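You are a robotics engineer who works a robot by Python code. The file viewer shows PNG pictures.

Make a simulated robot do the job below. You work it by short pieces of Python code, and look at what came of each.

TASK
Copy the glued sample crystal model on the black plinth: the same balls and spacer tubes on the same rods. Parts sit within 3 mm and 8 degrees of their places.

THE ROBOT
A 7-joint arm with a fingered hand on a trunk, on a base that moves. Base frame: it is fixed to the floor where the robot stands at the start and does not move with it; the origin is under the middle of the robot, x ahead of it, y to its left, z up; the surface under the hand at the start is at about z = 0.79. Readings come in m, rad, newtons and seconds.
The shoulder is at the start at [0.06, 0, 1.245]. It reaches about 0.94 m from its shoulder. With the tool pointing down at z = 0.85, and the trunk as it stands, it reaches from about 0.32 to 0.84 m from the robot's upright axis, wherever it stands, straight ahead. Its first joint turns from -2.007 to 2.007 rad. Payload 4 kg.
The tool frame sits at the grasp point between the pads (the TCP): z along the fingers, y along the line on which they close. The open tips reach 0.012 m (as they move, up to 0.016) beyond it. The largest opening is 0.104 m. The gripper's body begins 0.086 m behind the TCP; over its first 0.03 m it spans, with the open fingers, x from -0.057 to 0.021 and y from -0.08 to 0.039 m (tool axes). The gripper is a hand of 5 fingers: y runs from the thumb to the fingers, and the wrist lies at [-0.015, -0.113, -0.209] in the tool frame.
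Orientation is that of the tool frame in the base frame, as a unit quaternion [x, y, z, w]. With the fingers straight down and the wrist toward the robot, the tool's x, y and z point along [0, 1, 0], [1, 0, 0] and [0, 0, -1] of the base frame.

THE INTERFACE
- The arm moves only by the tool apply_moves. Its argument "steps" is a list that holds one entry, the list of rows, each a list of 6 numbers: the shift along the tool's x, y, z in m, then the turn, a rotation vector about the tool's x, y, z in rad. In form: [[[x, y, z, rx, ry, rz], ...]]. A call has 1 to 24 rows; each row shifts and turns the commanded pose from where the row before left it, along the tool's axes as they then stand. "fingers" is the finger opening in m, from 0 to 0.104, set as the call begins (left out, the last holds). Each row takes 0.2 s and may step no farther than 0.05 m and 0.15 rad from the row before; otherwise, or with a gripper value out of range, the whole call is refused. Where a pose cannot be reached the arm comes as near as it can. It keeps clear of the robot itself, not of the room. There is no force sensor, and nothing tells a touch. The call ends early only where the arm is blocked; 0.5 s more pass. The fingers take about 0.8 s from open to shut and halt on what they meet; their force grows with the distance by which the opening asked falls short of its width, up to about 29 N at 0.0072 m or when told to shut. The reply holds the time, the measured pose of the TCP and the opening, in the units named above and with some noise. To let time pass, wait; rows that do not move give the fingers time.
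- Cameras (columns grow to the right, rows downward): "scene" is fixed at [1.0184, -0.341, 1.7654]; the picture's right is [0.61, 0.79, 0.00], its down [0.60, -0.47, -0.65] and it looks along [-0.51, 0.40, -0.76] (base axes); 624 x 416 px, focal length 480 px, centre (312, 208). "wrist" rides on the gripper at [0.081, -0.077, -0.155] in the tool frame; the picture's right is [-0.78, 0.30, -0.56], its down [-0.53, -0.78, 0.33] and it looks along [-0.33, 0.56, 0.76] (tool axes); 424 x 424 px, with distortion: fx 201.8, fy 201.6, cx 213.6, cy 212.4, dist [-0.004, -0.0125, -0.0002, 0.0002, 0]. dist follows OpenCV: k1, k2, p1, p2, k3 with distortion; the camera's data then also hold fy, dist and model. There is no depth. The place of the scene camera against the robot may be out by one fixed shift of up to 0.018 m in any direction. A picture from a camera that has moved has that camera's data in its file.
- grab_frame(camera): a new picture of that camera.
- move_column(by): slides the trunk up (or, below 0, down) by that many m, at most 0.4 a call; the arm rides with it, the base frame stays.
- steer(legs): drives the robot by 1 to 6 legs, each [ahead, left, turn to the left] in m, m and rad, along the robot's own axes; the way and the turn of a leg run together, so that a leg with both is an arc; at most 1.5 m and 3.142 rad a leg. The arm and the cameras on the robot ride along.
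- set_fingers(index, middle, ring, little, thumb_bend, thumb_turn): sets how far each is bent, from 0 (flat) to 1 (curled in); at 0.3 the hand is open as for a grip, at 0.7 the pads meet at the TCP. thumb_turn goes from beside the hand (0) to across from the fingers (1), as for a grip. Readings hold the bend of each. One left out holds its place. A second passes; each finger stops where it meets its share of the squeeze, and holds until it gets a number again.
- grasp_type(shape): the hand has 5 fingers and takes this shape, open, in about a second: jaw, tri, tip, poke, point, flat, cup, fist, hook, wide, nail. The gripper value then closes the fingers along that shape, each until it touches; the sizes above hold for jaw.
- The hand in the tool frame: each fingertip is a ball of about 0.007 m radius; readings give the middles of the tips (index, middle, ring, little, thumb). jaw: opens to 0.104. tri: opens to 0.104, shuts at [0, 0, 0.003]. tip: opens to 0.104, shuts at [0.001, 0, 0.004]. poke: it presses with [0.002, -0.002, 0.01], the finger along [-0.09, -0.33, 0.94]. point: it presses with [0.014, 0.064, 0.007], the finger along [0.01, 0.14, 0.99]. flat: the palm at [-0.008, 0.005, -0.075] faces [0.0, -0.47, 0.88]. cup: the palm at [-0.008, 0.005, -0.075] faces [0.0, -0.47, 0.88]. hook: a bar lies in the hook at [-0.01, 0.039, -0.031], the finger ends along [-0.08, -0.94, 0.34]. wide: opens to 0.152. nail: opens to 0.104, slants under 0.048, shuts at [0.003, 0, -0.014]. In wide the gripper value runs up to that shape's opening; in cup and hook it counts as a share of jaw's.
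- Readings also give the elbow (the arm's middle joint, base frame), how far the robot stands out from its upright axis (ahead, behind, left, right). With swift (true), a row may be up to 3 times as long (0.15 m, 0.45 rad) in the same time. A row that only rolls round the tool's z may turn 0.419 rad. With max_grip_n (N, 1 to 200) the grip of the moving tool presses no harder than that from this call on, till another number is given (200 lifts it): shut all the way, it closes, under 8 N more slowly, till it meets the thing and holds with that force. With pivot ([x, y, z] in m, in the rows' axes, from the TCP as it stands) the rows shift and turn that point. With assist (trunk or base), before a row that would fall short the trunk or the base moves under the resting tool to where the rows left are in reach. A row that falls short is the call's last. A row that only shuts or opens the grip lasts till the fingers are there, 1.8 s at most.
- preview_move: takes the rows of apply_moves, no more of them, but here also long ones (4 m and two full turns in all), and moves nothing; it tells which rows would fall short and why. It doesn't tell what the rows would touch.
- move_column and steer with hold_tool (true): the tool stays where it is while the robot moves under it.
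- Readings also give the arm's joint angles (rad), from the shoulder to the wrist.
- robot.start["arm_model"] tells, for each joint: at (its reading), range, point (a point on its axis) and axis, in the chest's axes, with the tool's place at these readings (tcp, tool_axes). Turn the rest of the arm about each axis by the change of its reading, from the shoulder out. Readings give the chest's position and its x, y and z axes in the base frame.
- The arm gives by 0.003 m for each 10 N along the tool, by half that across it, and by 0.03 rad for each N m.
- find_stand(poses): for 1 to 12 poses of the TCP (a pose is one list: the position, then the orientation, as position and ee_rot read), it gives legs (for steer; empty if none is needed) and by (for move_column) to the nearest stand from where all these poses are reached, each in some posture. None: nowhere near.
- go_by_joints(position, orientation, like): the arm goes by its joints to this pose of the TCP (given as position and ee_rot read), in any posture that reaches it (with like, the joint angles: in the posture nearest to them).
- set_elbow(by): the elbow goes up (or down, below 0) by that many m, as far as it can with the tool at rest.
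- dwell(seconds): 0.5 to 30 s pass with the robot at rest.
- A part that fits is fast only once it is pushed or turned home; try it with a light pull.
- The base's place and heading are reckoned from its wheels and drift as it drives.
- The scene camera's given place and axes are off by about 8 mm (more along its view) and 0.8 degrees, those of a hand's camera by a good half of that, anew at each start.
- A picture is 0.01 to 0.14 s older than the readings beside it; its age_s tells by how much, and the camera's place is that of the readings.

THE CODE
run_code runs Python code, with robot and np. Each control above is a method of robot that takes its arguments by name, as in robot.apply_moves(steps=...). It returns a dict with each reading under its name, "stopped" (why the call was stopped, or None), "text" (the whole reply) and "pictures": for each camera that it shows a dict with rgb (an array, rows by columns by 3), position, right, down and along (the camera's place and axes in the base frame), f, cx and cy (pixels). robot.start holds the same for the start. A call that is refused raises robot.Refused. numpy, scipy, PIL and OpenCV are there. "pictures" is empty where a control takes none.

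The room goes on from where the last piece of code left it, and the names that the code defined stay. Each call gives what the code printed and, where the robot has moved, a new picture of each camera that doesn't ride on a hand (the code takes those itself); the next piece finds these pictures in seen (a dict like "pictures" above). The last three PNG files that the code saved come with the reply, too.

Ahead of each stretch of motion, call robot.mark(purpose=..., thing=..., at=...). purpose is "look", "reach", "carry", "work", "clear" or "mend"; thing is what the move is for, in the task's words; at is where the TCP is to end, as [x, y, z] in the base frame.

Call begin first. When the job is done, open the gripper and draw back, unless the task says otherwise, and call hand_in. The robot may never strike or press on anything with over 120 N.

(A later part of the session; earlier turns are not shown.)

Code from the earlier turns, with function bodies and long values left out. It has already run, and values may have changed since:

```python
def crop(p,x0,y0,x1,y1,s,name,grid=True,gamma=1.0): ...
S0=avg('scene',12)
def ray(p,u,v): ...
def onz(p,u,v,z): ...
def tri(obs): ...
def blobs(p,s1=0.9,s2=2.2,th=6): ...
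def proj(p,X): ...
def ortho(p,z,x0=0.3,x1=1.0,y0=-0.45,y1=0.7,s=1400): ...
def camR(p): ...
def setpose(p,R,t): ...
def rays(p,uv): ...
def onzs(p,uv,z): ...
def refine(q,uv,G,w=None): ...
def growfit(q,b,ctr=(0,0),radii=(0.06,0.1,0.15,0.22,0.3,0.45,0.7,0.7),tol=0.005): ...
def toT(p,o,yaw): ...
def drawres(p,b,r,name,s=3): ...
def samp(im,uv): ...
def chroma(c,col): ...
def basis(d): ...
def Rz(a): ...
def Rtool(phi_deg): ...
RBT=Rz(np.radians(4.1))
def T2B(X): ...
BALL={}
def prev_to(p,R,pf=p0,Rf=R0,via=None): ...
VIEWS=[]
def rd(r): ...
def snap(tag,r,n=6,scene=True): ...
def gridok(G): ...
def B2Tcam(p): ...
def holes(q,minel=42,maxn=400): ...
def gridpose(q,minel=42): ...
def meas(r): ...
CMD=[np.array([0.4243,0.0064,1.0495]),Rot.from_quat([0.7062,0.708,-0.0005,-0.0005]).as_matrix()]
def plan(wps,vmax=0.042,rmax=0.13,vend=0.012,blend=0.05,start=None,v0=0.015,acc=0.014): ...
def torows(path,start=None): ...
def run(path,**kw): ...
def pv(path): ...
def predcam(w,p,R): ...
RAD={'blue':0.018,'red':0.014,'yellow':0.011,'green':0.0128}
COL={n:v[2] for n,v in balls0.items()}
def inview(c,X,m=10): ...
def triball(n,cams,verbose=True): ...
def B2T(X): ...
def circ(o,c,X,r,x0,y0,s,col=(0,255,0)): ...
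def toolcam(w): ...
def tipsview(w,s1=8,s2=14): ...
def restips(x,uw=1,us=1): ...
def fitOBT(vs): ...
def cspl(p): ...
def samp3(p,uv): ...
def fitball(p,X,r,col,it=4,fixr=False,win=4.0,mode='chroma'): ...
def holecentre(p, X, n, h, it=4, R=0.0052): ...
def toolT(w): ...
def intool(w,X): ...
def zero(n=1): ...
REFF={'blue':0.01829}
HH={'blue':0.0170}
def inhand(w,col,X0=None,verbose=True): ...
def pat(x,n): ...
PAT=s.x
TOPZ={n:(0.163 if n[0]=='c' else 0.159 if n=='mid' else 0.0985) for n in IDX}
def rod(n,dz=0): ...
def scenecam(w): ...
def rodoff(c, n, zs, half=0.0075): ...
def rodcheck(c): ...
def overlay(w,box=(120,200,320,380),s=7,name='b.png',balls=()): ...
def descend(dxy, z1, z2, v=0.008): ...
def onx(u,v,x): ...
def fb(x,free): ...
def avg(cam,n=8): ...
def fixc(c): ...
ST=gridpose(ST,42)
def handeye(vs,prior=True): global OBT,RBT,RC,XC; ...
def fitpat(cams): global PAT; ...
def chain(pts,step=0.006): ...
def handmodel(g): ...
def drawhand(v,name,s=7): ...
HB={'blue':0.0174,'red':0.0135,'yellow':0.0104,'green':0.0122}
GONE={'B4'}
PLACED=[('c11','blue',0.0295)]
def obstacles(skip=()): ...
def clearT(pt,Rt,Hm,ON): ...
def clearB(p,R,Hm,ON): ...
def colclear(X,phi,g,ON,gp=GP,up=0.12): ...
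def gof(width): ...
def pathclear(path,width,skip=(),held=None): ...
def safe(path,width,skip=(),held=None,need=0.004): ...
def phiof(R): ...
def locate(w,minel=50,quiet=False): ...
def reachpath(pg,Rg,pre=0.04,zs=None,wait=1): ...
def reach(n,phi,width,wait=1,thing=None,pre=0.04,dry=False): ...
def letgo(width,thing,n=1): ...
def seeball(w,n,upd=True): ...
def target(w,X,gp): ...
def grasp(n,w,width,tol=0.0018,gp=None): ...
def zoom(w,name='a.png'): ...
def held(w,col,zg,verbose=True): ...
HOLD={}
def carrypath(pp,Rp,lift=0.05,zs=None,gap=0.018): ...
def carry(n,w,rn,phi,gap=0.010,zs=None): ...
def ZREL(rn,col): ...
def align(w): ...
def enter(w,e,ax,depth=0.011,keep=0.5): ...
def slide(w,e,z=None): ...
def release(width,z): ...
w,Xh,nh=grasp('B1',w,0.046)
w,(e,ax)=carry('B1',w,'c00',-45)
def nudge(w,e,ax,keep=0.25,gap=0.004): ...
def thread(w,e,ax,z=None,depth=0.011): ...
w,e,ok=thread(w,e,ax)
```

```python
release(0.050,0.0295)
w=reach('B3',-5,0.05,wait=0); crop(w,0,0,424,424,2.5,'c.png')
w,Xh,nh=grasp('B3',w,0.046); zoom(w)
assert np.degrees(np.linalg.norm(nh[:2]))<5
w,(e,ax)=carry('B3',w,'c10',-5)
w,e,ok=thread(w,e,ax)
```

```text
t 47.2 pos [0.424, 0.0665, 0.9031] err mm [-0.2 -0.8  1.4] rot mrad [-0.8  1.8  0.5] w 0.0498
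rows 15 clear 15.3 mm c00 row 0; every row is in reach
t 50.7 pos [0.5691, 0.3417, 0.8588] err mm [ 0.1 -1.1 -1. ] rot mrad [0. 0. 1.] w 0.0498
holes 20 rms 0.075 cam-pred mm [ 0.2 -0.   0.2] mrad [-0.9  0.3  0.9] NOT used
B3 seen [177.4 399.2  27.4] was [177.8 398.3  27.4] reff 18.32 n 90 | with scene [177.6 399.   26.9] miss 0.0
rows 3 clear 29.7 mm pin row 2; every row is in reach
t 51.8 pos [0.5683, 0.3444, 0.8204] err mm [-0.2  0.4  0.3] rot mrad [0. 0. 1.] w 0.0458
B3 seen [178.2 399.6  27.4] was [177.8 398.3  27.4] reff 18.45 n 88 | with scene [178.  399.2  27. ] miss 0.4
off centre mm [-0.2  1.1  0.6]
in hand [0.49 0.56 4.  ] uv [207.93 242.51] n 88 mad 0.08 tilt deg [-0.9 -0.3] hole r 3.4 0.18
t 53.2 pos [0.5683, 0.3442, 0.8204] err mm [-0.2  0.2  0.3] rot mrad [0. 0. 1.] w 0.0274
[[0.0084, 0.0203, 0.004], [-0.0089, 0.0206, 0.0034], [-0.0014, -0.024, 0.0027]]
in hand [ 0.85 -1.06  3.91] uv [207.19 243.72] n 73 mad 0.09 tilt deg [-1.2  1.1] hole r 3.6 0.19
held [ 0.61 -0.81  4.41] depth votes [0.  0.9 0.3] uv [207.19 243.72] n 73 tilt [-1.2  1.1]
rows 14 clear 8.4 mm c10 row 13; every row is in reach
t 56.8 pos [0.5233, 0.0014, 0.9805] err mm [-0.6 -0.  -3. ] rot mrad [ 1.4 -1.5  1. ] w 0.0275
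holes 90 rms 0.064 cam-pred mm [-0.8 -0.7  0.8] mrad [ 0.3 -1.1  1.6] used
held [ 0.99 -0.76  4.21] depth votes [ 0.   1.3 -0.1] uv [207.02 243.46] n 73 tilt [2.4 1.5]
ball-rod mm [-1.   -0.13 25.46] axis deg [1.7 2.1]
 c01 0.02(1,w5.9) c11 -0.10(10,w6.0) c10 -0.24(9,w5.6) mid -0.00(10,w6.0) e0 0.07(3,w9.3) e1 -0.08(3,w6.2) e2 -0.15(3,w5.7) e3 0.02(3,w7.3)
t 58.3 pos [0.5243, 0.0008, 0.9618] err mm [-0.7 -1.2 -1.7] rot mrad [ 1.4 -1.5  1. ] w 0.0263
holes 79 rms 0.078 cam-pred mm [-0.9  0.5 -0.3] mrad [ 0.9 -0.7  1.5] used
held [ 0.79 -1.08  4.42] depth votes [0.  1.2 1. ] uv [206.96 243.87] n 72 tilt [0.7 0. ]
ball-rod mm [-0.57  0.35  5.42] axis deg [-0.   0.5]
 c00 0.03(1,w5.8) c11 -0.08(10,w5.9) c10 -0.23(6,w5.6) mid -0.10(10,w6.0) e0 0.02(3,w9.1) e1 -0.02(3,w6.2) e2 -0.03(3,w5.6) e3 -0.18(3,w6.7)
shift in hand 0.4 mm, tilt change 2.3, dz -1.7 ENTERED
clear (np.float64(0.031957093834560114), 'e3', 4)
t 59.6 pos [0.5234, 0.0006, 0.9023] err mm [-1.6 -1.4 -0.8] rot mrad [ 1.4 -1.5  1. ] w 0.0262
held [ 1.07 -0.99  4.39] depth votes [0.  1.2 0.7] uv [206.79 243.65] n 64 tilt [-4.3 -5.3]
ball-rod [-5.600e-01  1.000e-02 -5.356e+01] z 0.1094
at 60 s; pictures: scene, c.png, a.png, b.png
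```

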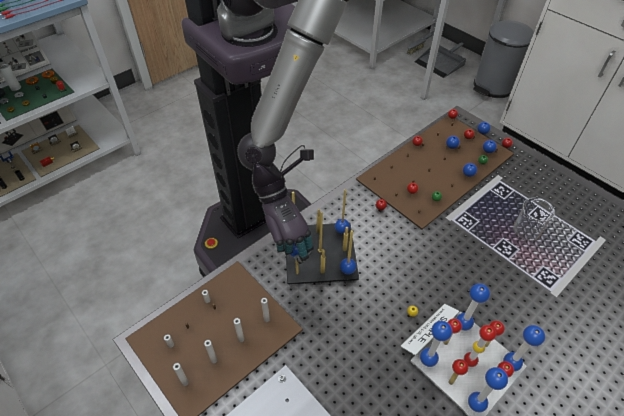

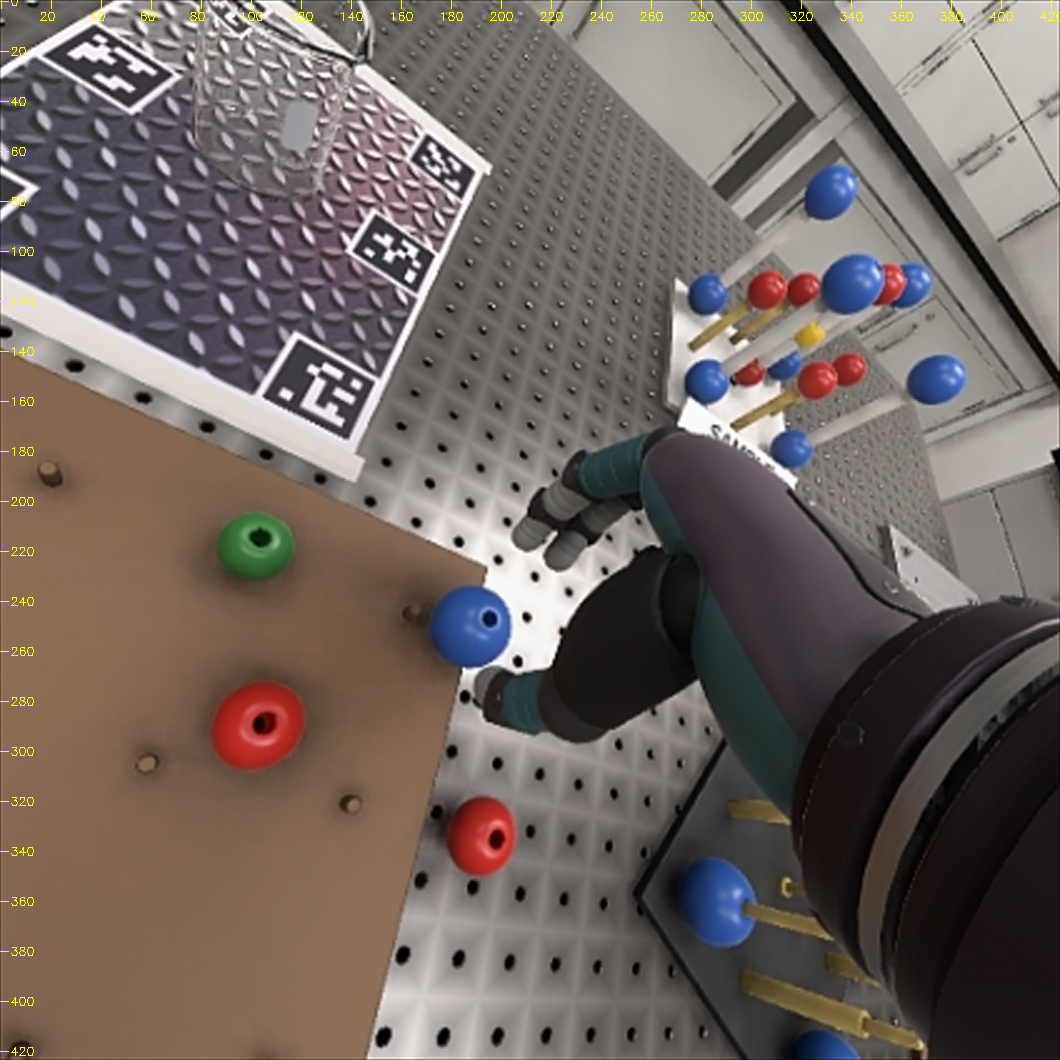

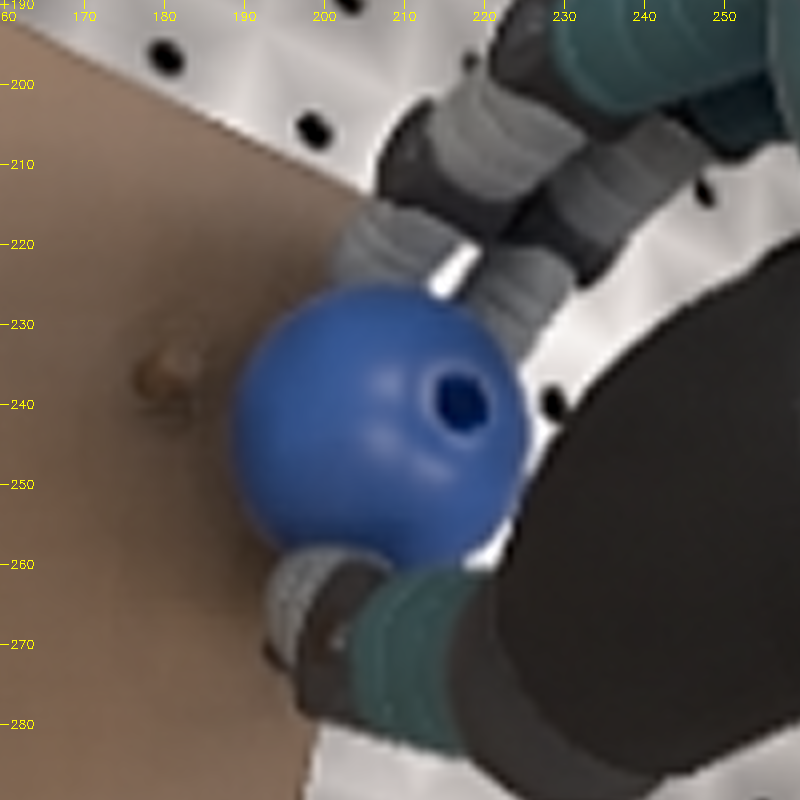

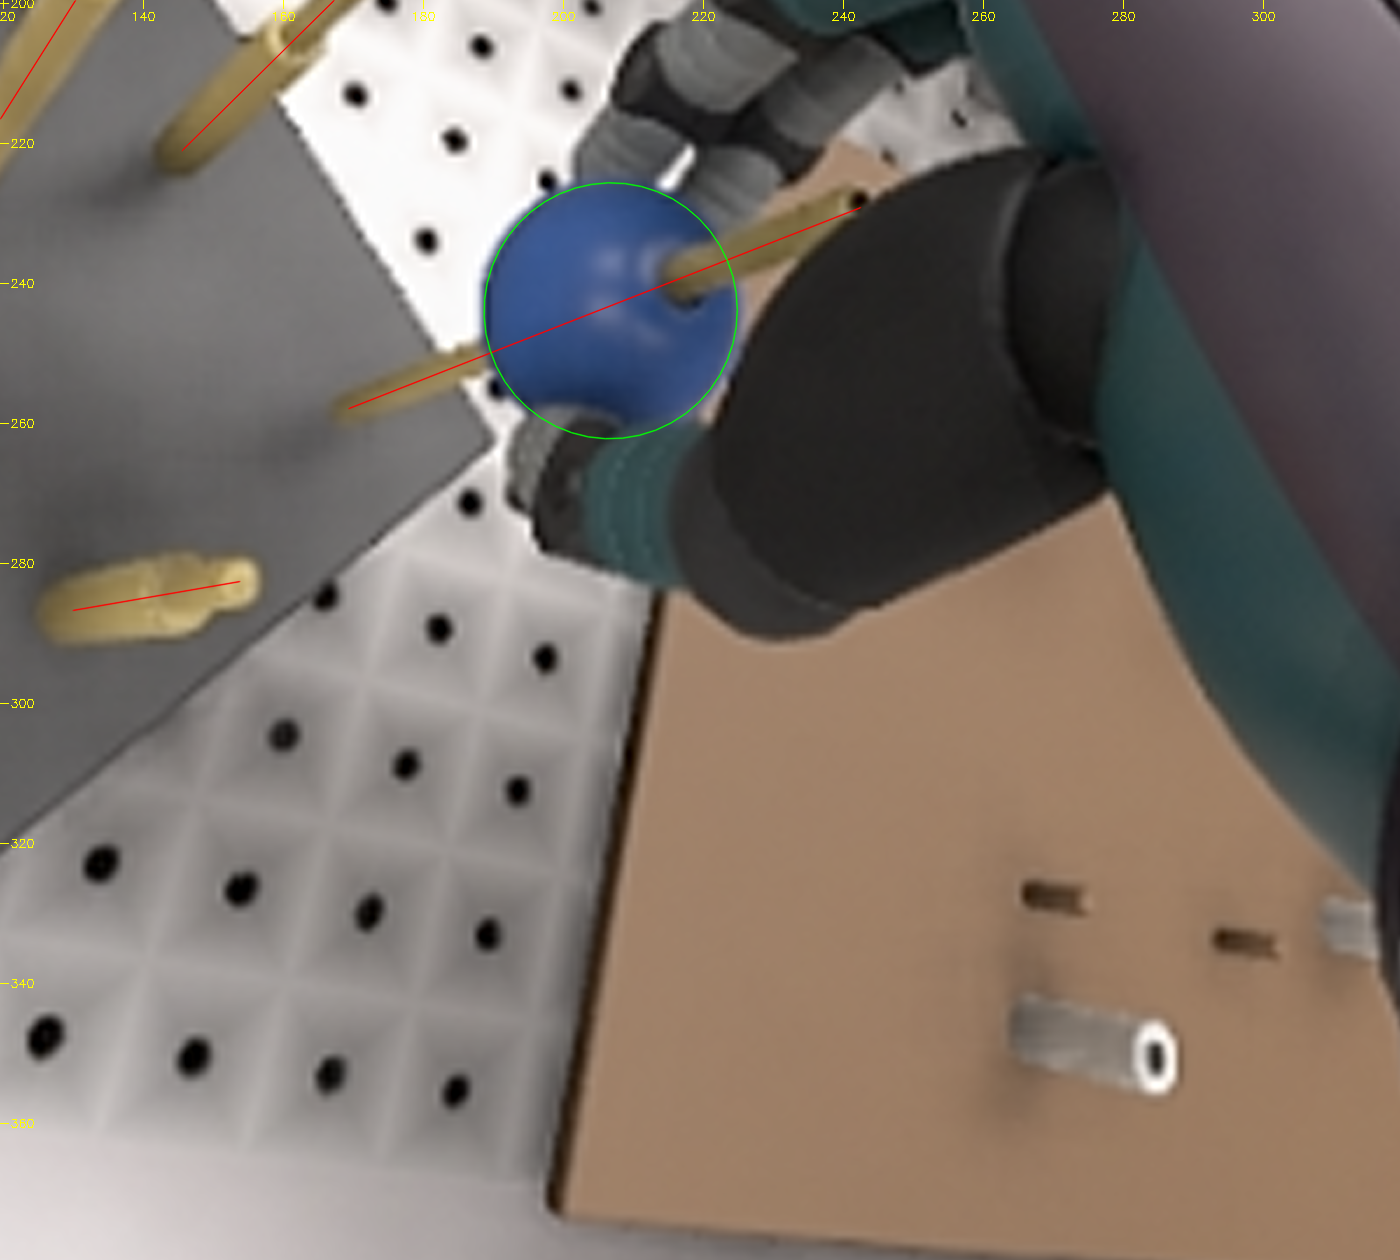

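```python
release(0.048,0.0295)
w=reach('R1',-25,0.042,wait=0)
cams=[setpose(S0,camR(ST),ST['position'])]+[v['T'] for v in VIEWS if v['tag'] in('over plinth','pre B2','pre B3','pre B1','pre R1','at B3')]
for n in('R1','R2','G1'):
    X=triball(n,cams); obs=[]
    for c in cams[1:]:
        if inview(c,X,20):
            H,rad,dk=holecentre(c,X,np.array([0,0,1.]),RAD[COL[n]]-0.001); print('   ',((H-X)*1000).round(1),round(rad*1000,2),round(dk,2))
            if dk<0.35: obs.append((c,*proj(c,H)[0]))
    if len(obs)>1: H,e=tri(obs); print('   hole',(H*1000).round(1),np.round(np.array(e)*1000,1))
crop(w,0,0,424,424,2.5,'c.png'); crop(w['scene'],270,170,400,300,7,'b.png');
```

```text
t 61.1 pos [0.5234, 0.0016, 0.9019] err mm [-1.6 -0.4 -1.2] rot mrad [ 1.4 -1.5  1. ] w 0.048
rows 16 clear 14.8 mm c10 row 0; every row is in reach
t 64.9 pos [0.4902, 0.3024, 0.8462] err mm [-0.3 -0.8 -2.5] rot mrad [-2.3 -3.8 -0.1] w 0.0426
holes 12 rms 0.044 cam-pred mm [ 0.3  0.3 -0.1] mrad [-4.9  0.8  0. ] NOT used
R1 [ 96.8 364.8  14.4] miss [np.float64(1.1), np.float64(0.2), np.float64(0.4), np.float64(0.2), np.float64(0.1), np.float64(0.0), np.float64(0.6)] r [np.float64(13.41), np.float64(14.35), np.float64(14.52), np.float64(14.31), np.float64(14.38), np.float64(14.56), np.float64(14.31)]
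    [ 0.2 -0.4 13. ] 3.63 0.21
    [ 0.1 -0.4 13. ] 3.62 0.21
    [-0.1 -0.2 13. ] 3.6 0.14
    [ 0.   0.3 13. ] 3.57 0.13
    [ 0.1  0.2 13. ] 3.59 0.12
    [-0.2  0.9 13. ] 3.46 0.17
   hole [ 96.8 364.5  26.5] [0.2 0.3 0.3 0.1 0.2 0.7]
R2 [117.8 467.1  22.6] miss [np.float64(1.0), np.float64(0.7), np.float64(0.4), np.float64(0.6), np.float64(0.3)] r [np.float64(13.57), np.float64(14.55), np.float64(14.49), np.float64(14.71), np.float64(14.5)]
    [-0.1 -0.6 13. ] 3.68 0.18
    [ 0.  -0.3 13. ] 3.54 0.07
    [ 0.2  0.5 13. ] 3.63 0.08
    [-0.2  0.  13. ] 3.55 0.19
   hole [118.1 466.9  34. ] [0.5 0.3 0.5 0.2]
G1 [178.9 494.2  21. ] miss [np.float64(0.4), np.float64(0.7), np.float64(0.7), np.float64(0.4)] r [np.float64(12.18), np.float64(12.9), np.float64(13.08), np.float64(12.96)]
    [-0.6 -0.7 11.8] 3.58 0.1
    [ 0.2  0.5 11.8] 3.53 0.06
    [-1.1 -0.2 11.8] 3.44 0.12
   hole [179.5 494.2  30.5] [0.7 0.8 0.3]
at 65 s; pictures: scene, c.png, b.png
```

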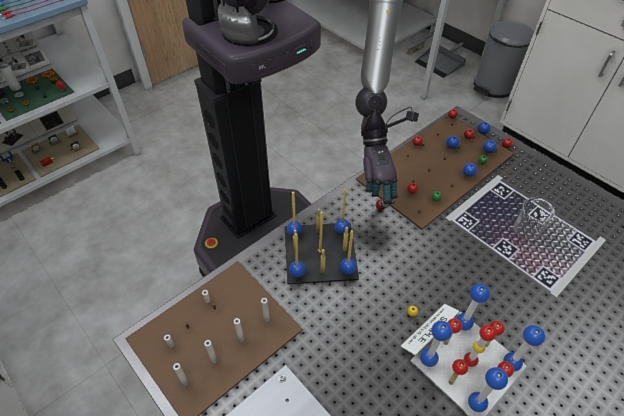

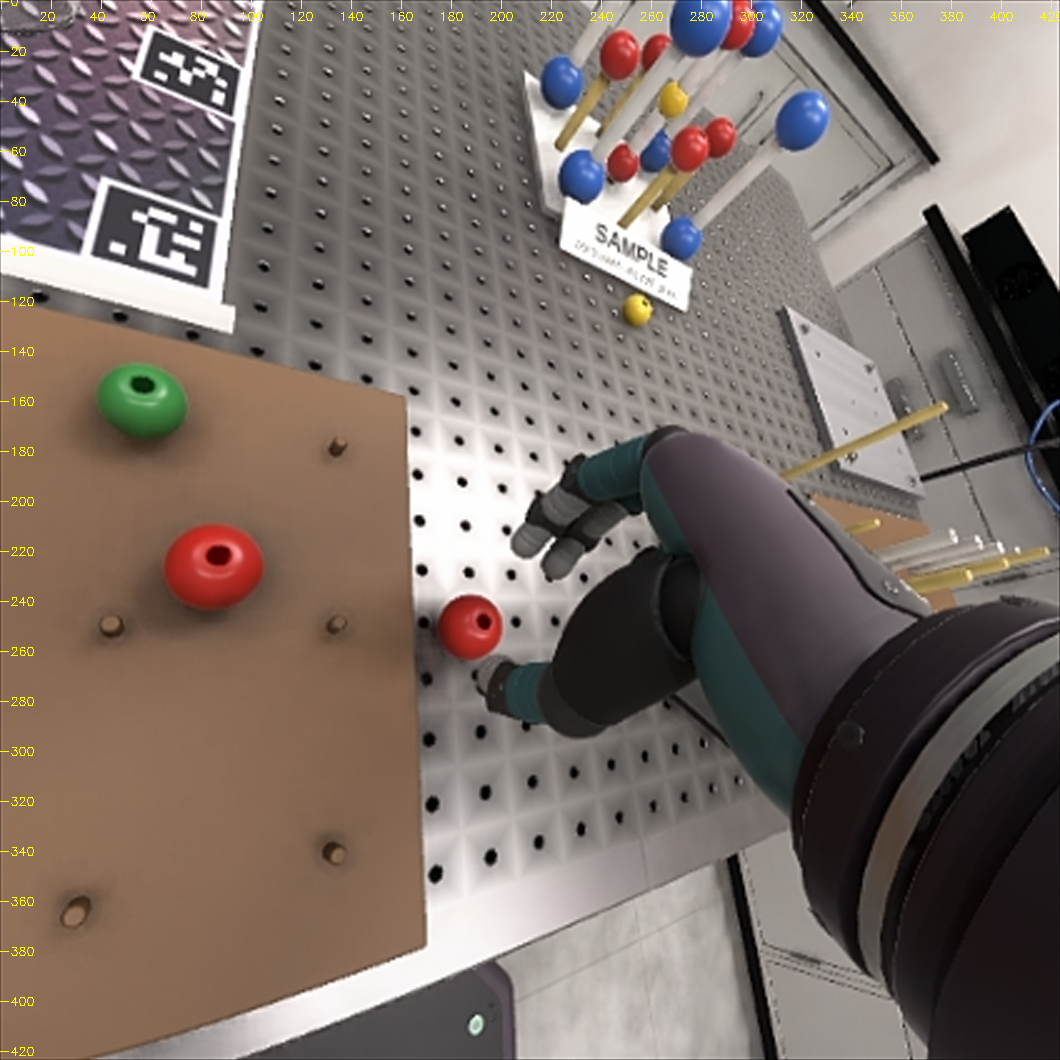

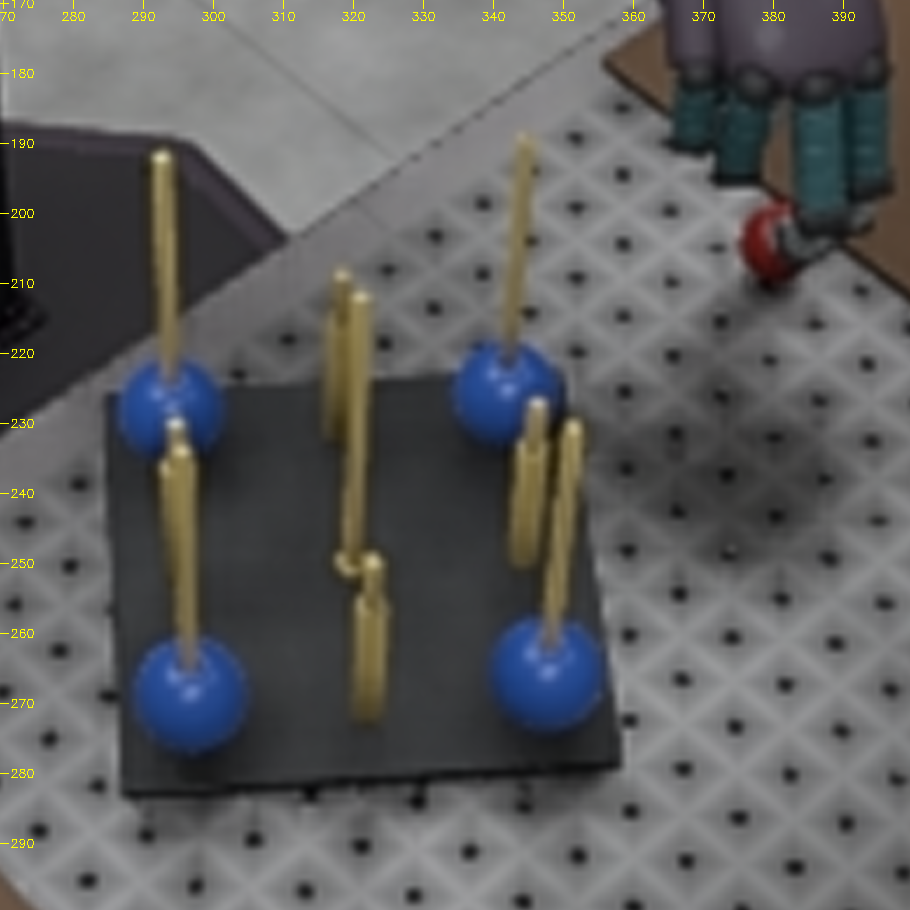

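```python
REFF['red']=0.01442; HH['red']=0.0128; RAD['red']=0.0143; HB['red']=0.0135
BALL['R1']=np.array([0.0968,0.3647,0.0147]); BALL['R2']=np.array([0.1178,0.4671,0.0226])
for n,z in dict(B5=0.0272,B6=0.0272,B7=0.0272,B8=0.0192,R3=0.0226,R4=0.0226,R5=0.0226,R6=0.0147).items():
    u,v=proj(ST,BALL[n])[0]; BALL[n]=onz(ST,u,v,z)
w,Xh,nh=grasp('R1',w,0.038); zoom(w)
assert np.degrees(np.linalg.norm(nh[:2]))<5
w,(e,ax)=carry('R1',w,'mid',-5)
```

```text
R1 seen [ 96.6 365.6  14.7] was [ 96.8 364.7  14.7] reff 14.26 n 90 | with scene [ 96.5 365.7  14.9] miss 0.1
rows 4 clear 40.9 mm pin row 3; every row is in reach
t 66.0 pos [0.491, 0.3052, 0.8079] err mm [0.8 0.4 0. ] rot mrad [-3.4 -2.2 -0.1] w 0.0394
R1 seen [ 97.8 365.   14.7] was [ 96.8 364.7  14.7] reff 14.33 n 90 | with scene [ 97.2 365.3  15.6] miss 0.5
off centre mm [-0.9  0.8  0.8]
in hand [-1.    1.17  5.84] uv [208.32 243.08] n 90 mad 0.07 tilt deg [0.1 0.5] hole r 3.6 0.18
t 67.4 pos [0.4911, 0.3053, 0.808] err mm [0.9 0.5 0.1] rot mrad [-3.4 -2.2 -0.1] w 0.0231
[[0.0088, 0.0176, 0.0039], [-0.0095, 0.0197, 0.0041], [-0.0004, -0.0186, 0.0027]]
in hand [-1.79  1.55  5.55] uv [209.2  243.07] n 70 mad 0.1 tilt deg [-2.8  1.2] hole r 3.5 0.18
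held [-1.46  1.21  4.88] depth votes [ 0.  -0.8 -1.3] uv [209.2  243.07] n 70 tilt [-2.8  1.2]
rows 12 clear 8.2 mm mid row 11; every row is in reach
t 70.6 pos [0.5056, 0.0855, 0.9765] err mm [ 0.1 -1.4  0.5] rot mrad [ 2.8 -0.1 -4.7] w 0.0229
holes 100 rms 0.078 cam-pred mm [-1.   0.5 -0.5] mrad [-0.3 -1.  -0.1] used
held [-1.4   0.96  4.76] depth votes [ 0.  -1.2 -2.5] uv [209.13 243.23] n 67 tilt [-0.8 -0.1]
ball-rod mm [-1.04 -0.88 23.75] axis deg [-0.4 -1. ]
 c00 -0.04(10,w6.1) c01 0.01(7,w5.8) c11 -0.02(10,w5.6) mid -0.11(5,w6.0) e0 -0.11(3,w7.7) e1 -0.00(3,w6.1) e3 -0.04(3,w6.0)
at 71 s; pictures: scene, a.png, b.png
```

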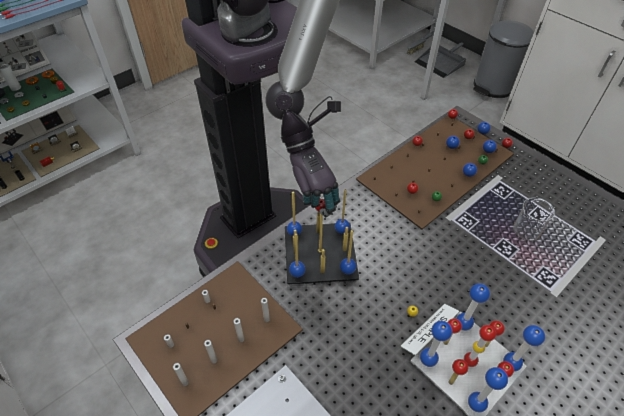

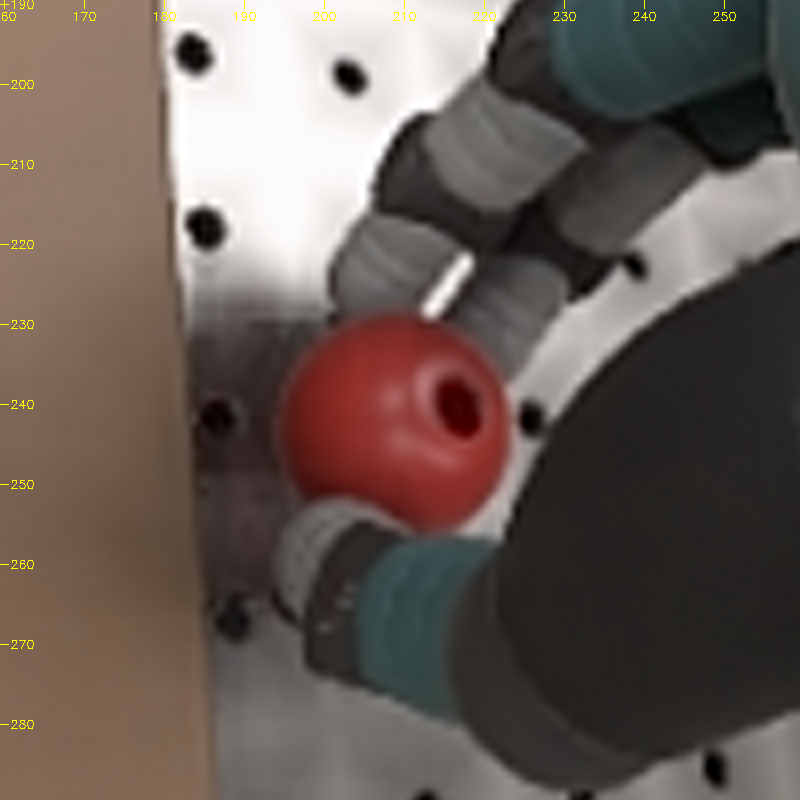

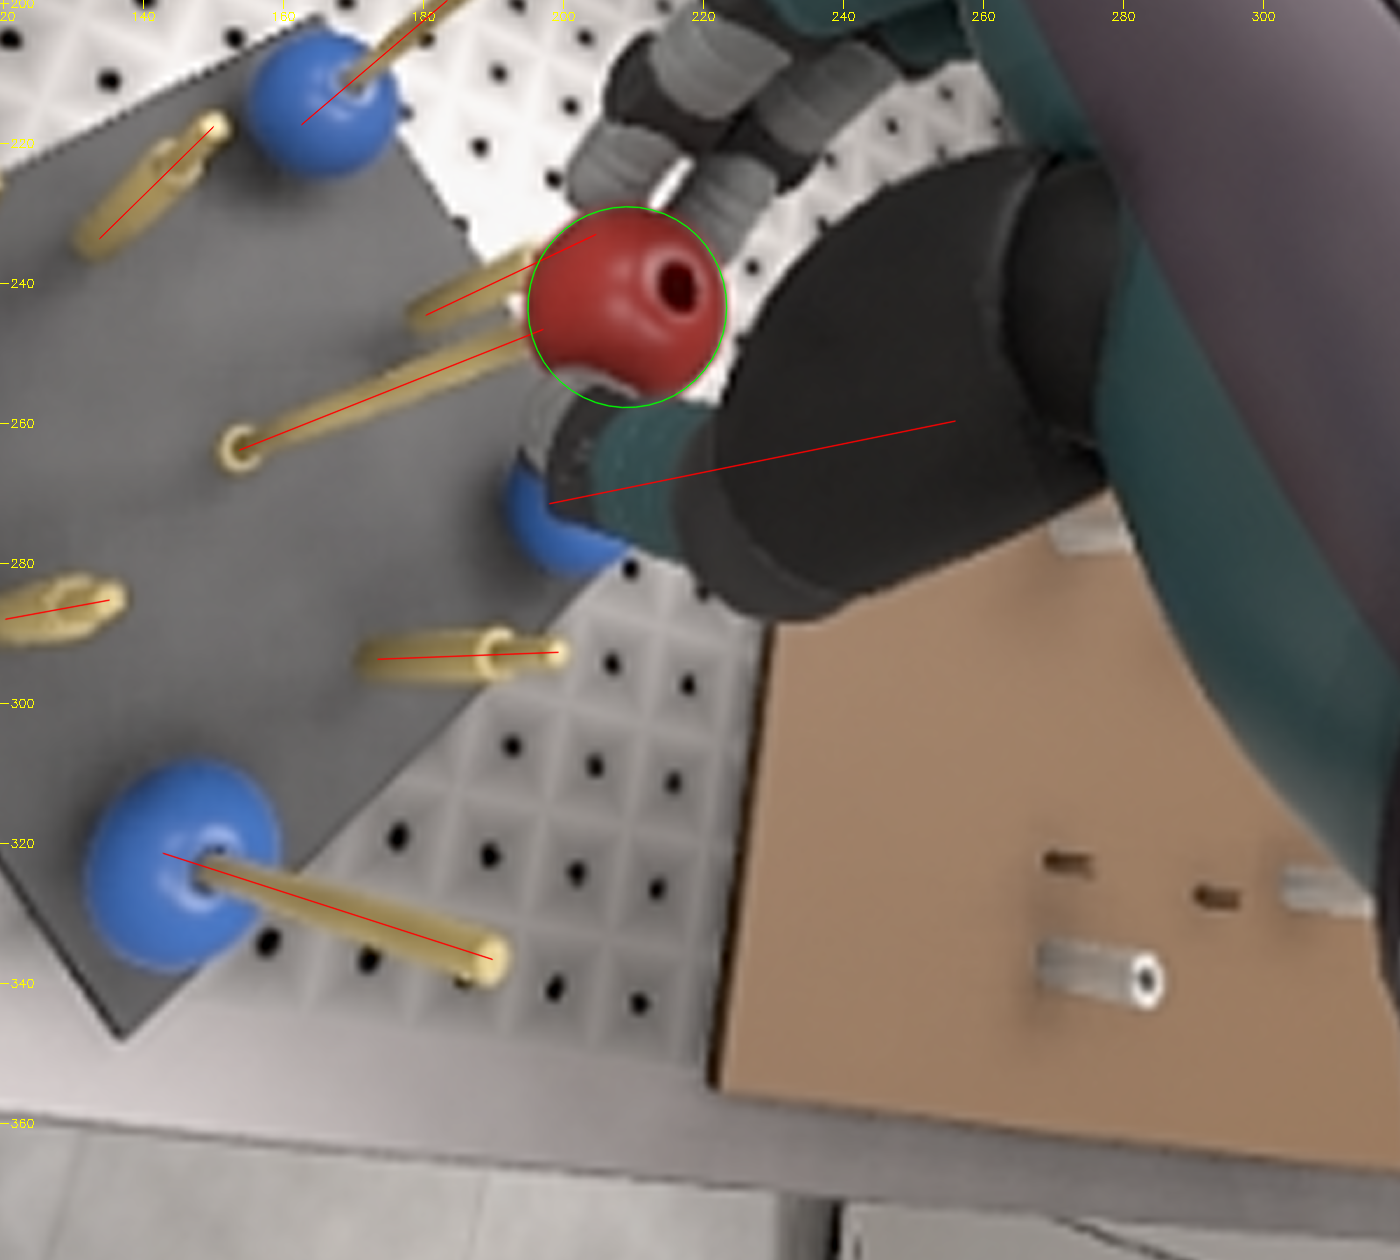

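```python
w,e,ok=thread(w,e,ax)
phis=list(range(-10,21,2)); print('     ',' '.join('%4d'%p for p in phis))
for n in('e0','e1','e2','e3'):
    ON=obstacles([n]); print('%5s'%n,' '.join('%4d'%(1000*colclear(np.r_[pat(PAT,n),0.091],p,0.024,ON)[0]) for p in phis))
phis=list(range(-60,76,10)); print('     ',' '.join('%4d'%p for p in phis))
for n in BALL:
    if n in GONE or n[0]=='G': continue
    ON=obstacles([n]); print('%5s'%n,' '.join('%4d'%(1000*colclear(BALL[n],p,RAD[COL[n]]+0.0125,ON)[0]) for p in phis))
```

```text
t 72.0 pos [0.507, 0.0871, 0.9534] err mm [ 0.5 -0.2 -1.5] rot mrad [ 1.5  1.4 -4.7] w 0.0218
holes 84 rms 0.088 cam-pred mm [-0.4 -0.3  1.4] mrad [-0.1 -1.2 -0.4] used
held [-1.28  0.38  4.61] depth votes [ 0.  -0.6 -2.5] uv [208.94 243.65] n 63 tilt [-0.2 -0.2]
ball-rod mm [0.5  0.05 2.65] axis deg [-0.3 -0.3]
 c00 0.02(10,w6.1) c01 0.03(7,w5.9) c11 0.07(10,w5.5) mid -0.03(5,w6.0) e0 0.00(3,w6.9) e1 0.15(3,w6.1) e3 0.04(3,w6.1)
shift in hand 0.6 mm, tilt change 0.7, dz -1.5 ENTERED
clear (np.float64(0.02291517056307336), 'e2', 4)
t 73.5 pos [0.506, 0.0879, 0.8973] err mm [-0.5  0.6  0.1] rot mrad [ 2.8 -0.1 -4.7] w 0.0214
held [-1.26  0.45  4.58] depth votes [0.  1.7 0.9] uv [208.96 243.56] n 60 tilt [ 1.2 -3.8]
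ball-rod [ -0.38   0.95 -55.43] z 0.1036
       -10   -8   -6   -4   -2    0    2    4    6    8   10   12   14   16   18   20
   e0    5    6    7    9   10   10   10    9    8    8    7    7    7    7    5    4
   e1    5    6    7    9    9   10    9    8    8    7    7    7    6    6    5    3
   e2    6    7    8    9   10   10   11   12   13   14   15   16   17   15   14   13
   e3    5    6    7    9    9   10    9    8    8    7    7    7    6    6    5    3
       -60  -50  -40  -30  -20  -10    0   10   20   30   40   50   60   70
   B5   21   22   22   21   21   20   20   20   20   19   19   19   16   12
   B6   17   17   20   16   13    9    6    4    4    5    5    4    5    7
   B7    0    0    3    8   13   14   11    8    5    4    4    6    4    4
   B8    6   11   17   20   23   21   21   21   21   23   20   14   10    6
   R2    0    0    1    4    8   13   11    8    8   10    8    9   11   10
   R3   18   18   14   11    8    5    3    2    2    3    3    2    2    4
   R4    2    5    3    2    4    7   12   17   22   27   31   35   30   26
   R5   11   16   15   13   10    8    6    5    4    5    6    3    0   -1
   R6    9   15   15   15   17   19   20   22   25   27   24   19   14   11
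    Y    2   -1   -5   -6   -8   -9   -7   -8   -9   -7   -7   -4   -1    3
at 73 s; pictures: scene, b.png
```

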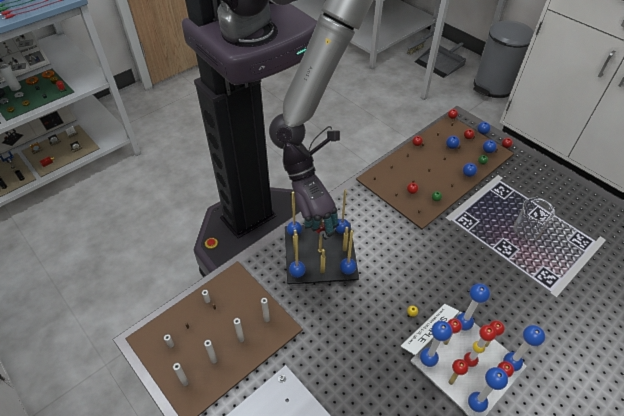

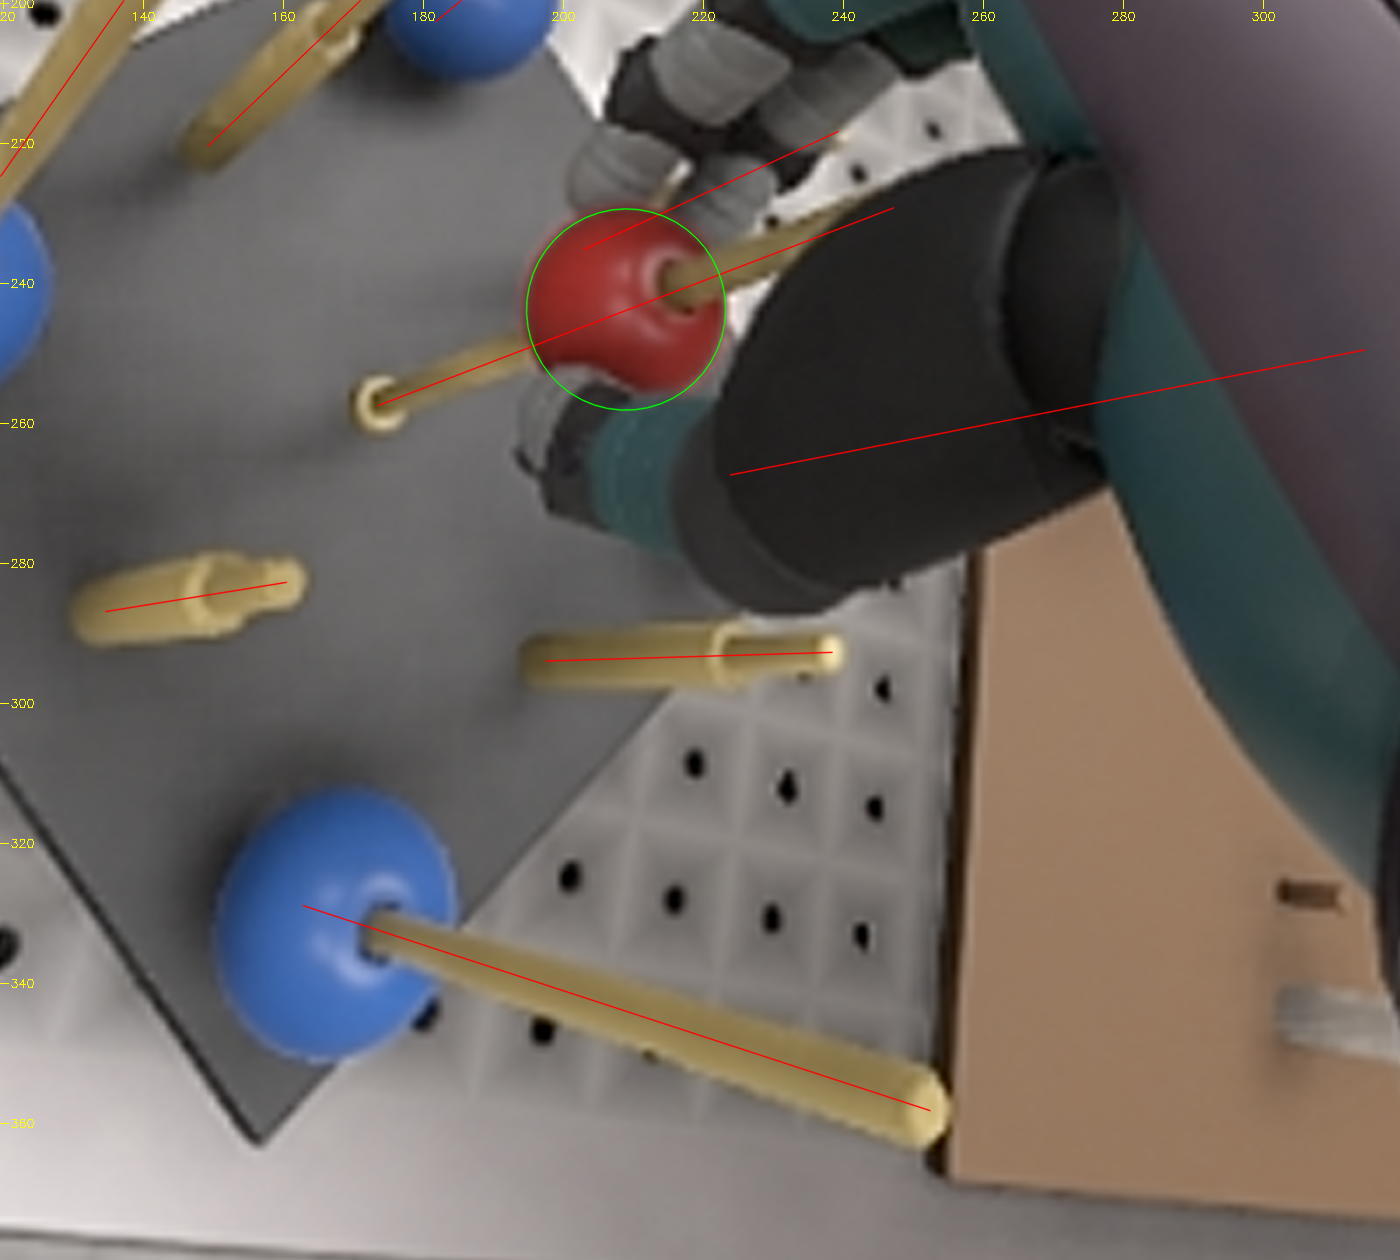

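```python
release(0.040,0.0295)
w=reach('R2',-8,0.040,wait=0); crop(w,0,0,424,424,2.5,'c.png')
w,Xh,nh=grasp('R2',w,0.037); zoom(w)
assert np.degrees(np.linalg.norm(nh[:2]))<5
w,(e,ax)=carry('R2',w,'e2',10)
```

```text
t 75.1 pos [0.5061, 0.0875, 0.8976] err mm [-0.4  0.2  0.4] rot mrad [ 0.   0.  -4.7] w 0.039
rows 15 clear 13.2 mm mid row 0; every row is in reach
t 78.6 pos [0.5047, 0.4099, 0.8542] err mm [ 0.3  2.6 -0.7] rot mrad [-2.8  0.2 -2. ] w 0.039
R2 seen [118.4 466.8  22.6] was [117.8 467.1  22.6] reff 14.32 n 81 | with scene [117.7 467.2  23.8] miss 0.4
rows 3 clear 15.1 mm pin row 2; every row is in reach
t 79.6 pos [0.5044, 0.4054, 0.8166] err mm [-0.6 -0.9  1.5] rot mrad [-2.8  0.2 -0.5] w 0.0359
R2 seen [117.3 465.5  22.6] was [117.8 467.1  22.6] reff 14.51 n 89 | with scene [117.1 466.6  24.1] miss 0.5
off centre mm [ 0.2 -0.4  1.7]
in hand [ 1.12 -1.15  4.62] uv [206.57 243.81] n 90 mad 0.06 tilt deg [-0.2 -0. ] hole r 3.5 0.14
t 80.8 pos [0.5045, 0.4051, 0.8161] err mm [-0.5 -1.2  1. ] rot mrad [-2.8  0.2 -2. ] w 0.0228
[[0.0087, 0.0179, 0.0048], [-0.0091, 0.0174, 0.0036], [0.0002, -0.0184, 0.0039]]
in hand [0.92 1.09 3.95] uv [207.8  241.84] n 72 mad 0.09 tilt deg [0.2 1.3] hole r 3.5 0.14
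held [0.62 1.42 4.58] depth votes [ 0.   1.5 -1.1] uv [207.8  241.84] n 72 tilt [0.2 1.3]
rows 15 clear 8.2 mm e2 row 14; every row is in reach
t 84.6 pos [0.5549, 0.0494, 0.914] err mm [-0.3 -1.7 -1.2] rot mrad [-0.2  2.8 -3.2] w 0.0233
holes 61 rms 0.082 cam-pred mm [-0.4 -0.4  0.3] mrad [-1.1 -1.3  0.9] used
held [1.09 0.88 4.21] depth votes [0.  3.8 0.2] uv [207.46 241.99] n 74 tilt [-1.3  1. ]
ball-rod mm [-1.14 -1.81 23.18] axis deg [ 1.2 -1.1]
 c00 -0.19(8,w5.9) c01 0.09(9,w6.0) c11 0.16(10,w5.7) c10 -0.28(5,w5.5) mid -0.02(10,w5.9) e0 -0.01(3,w10.0) e1 0.11(3,w6.0) e2 -0.09(3,w6.0) e3 -0.11(3,w6.2)
at 85 s; pictures: scene, c.png, a.png, b.png
```

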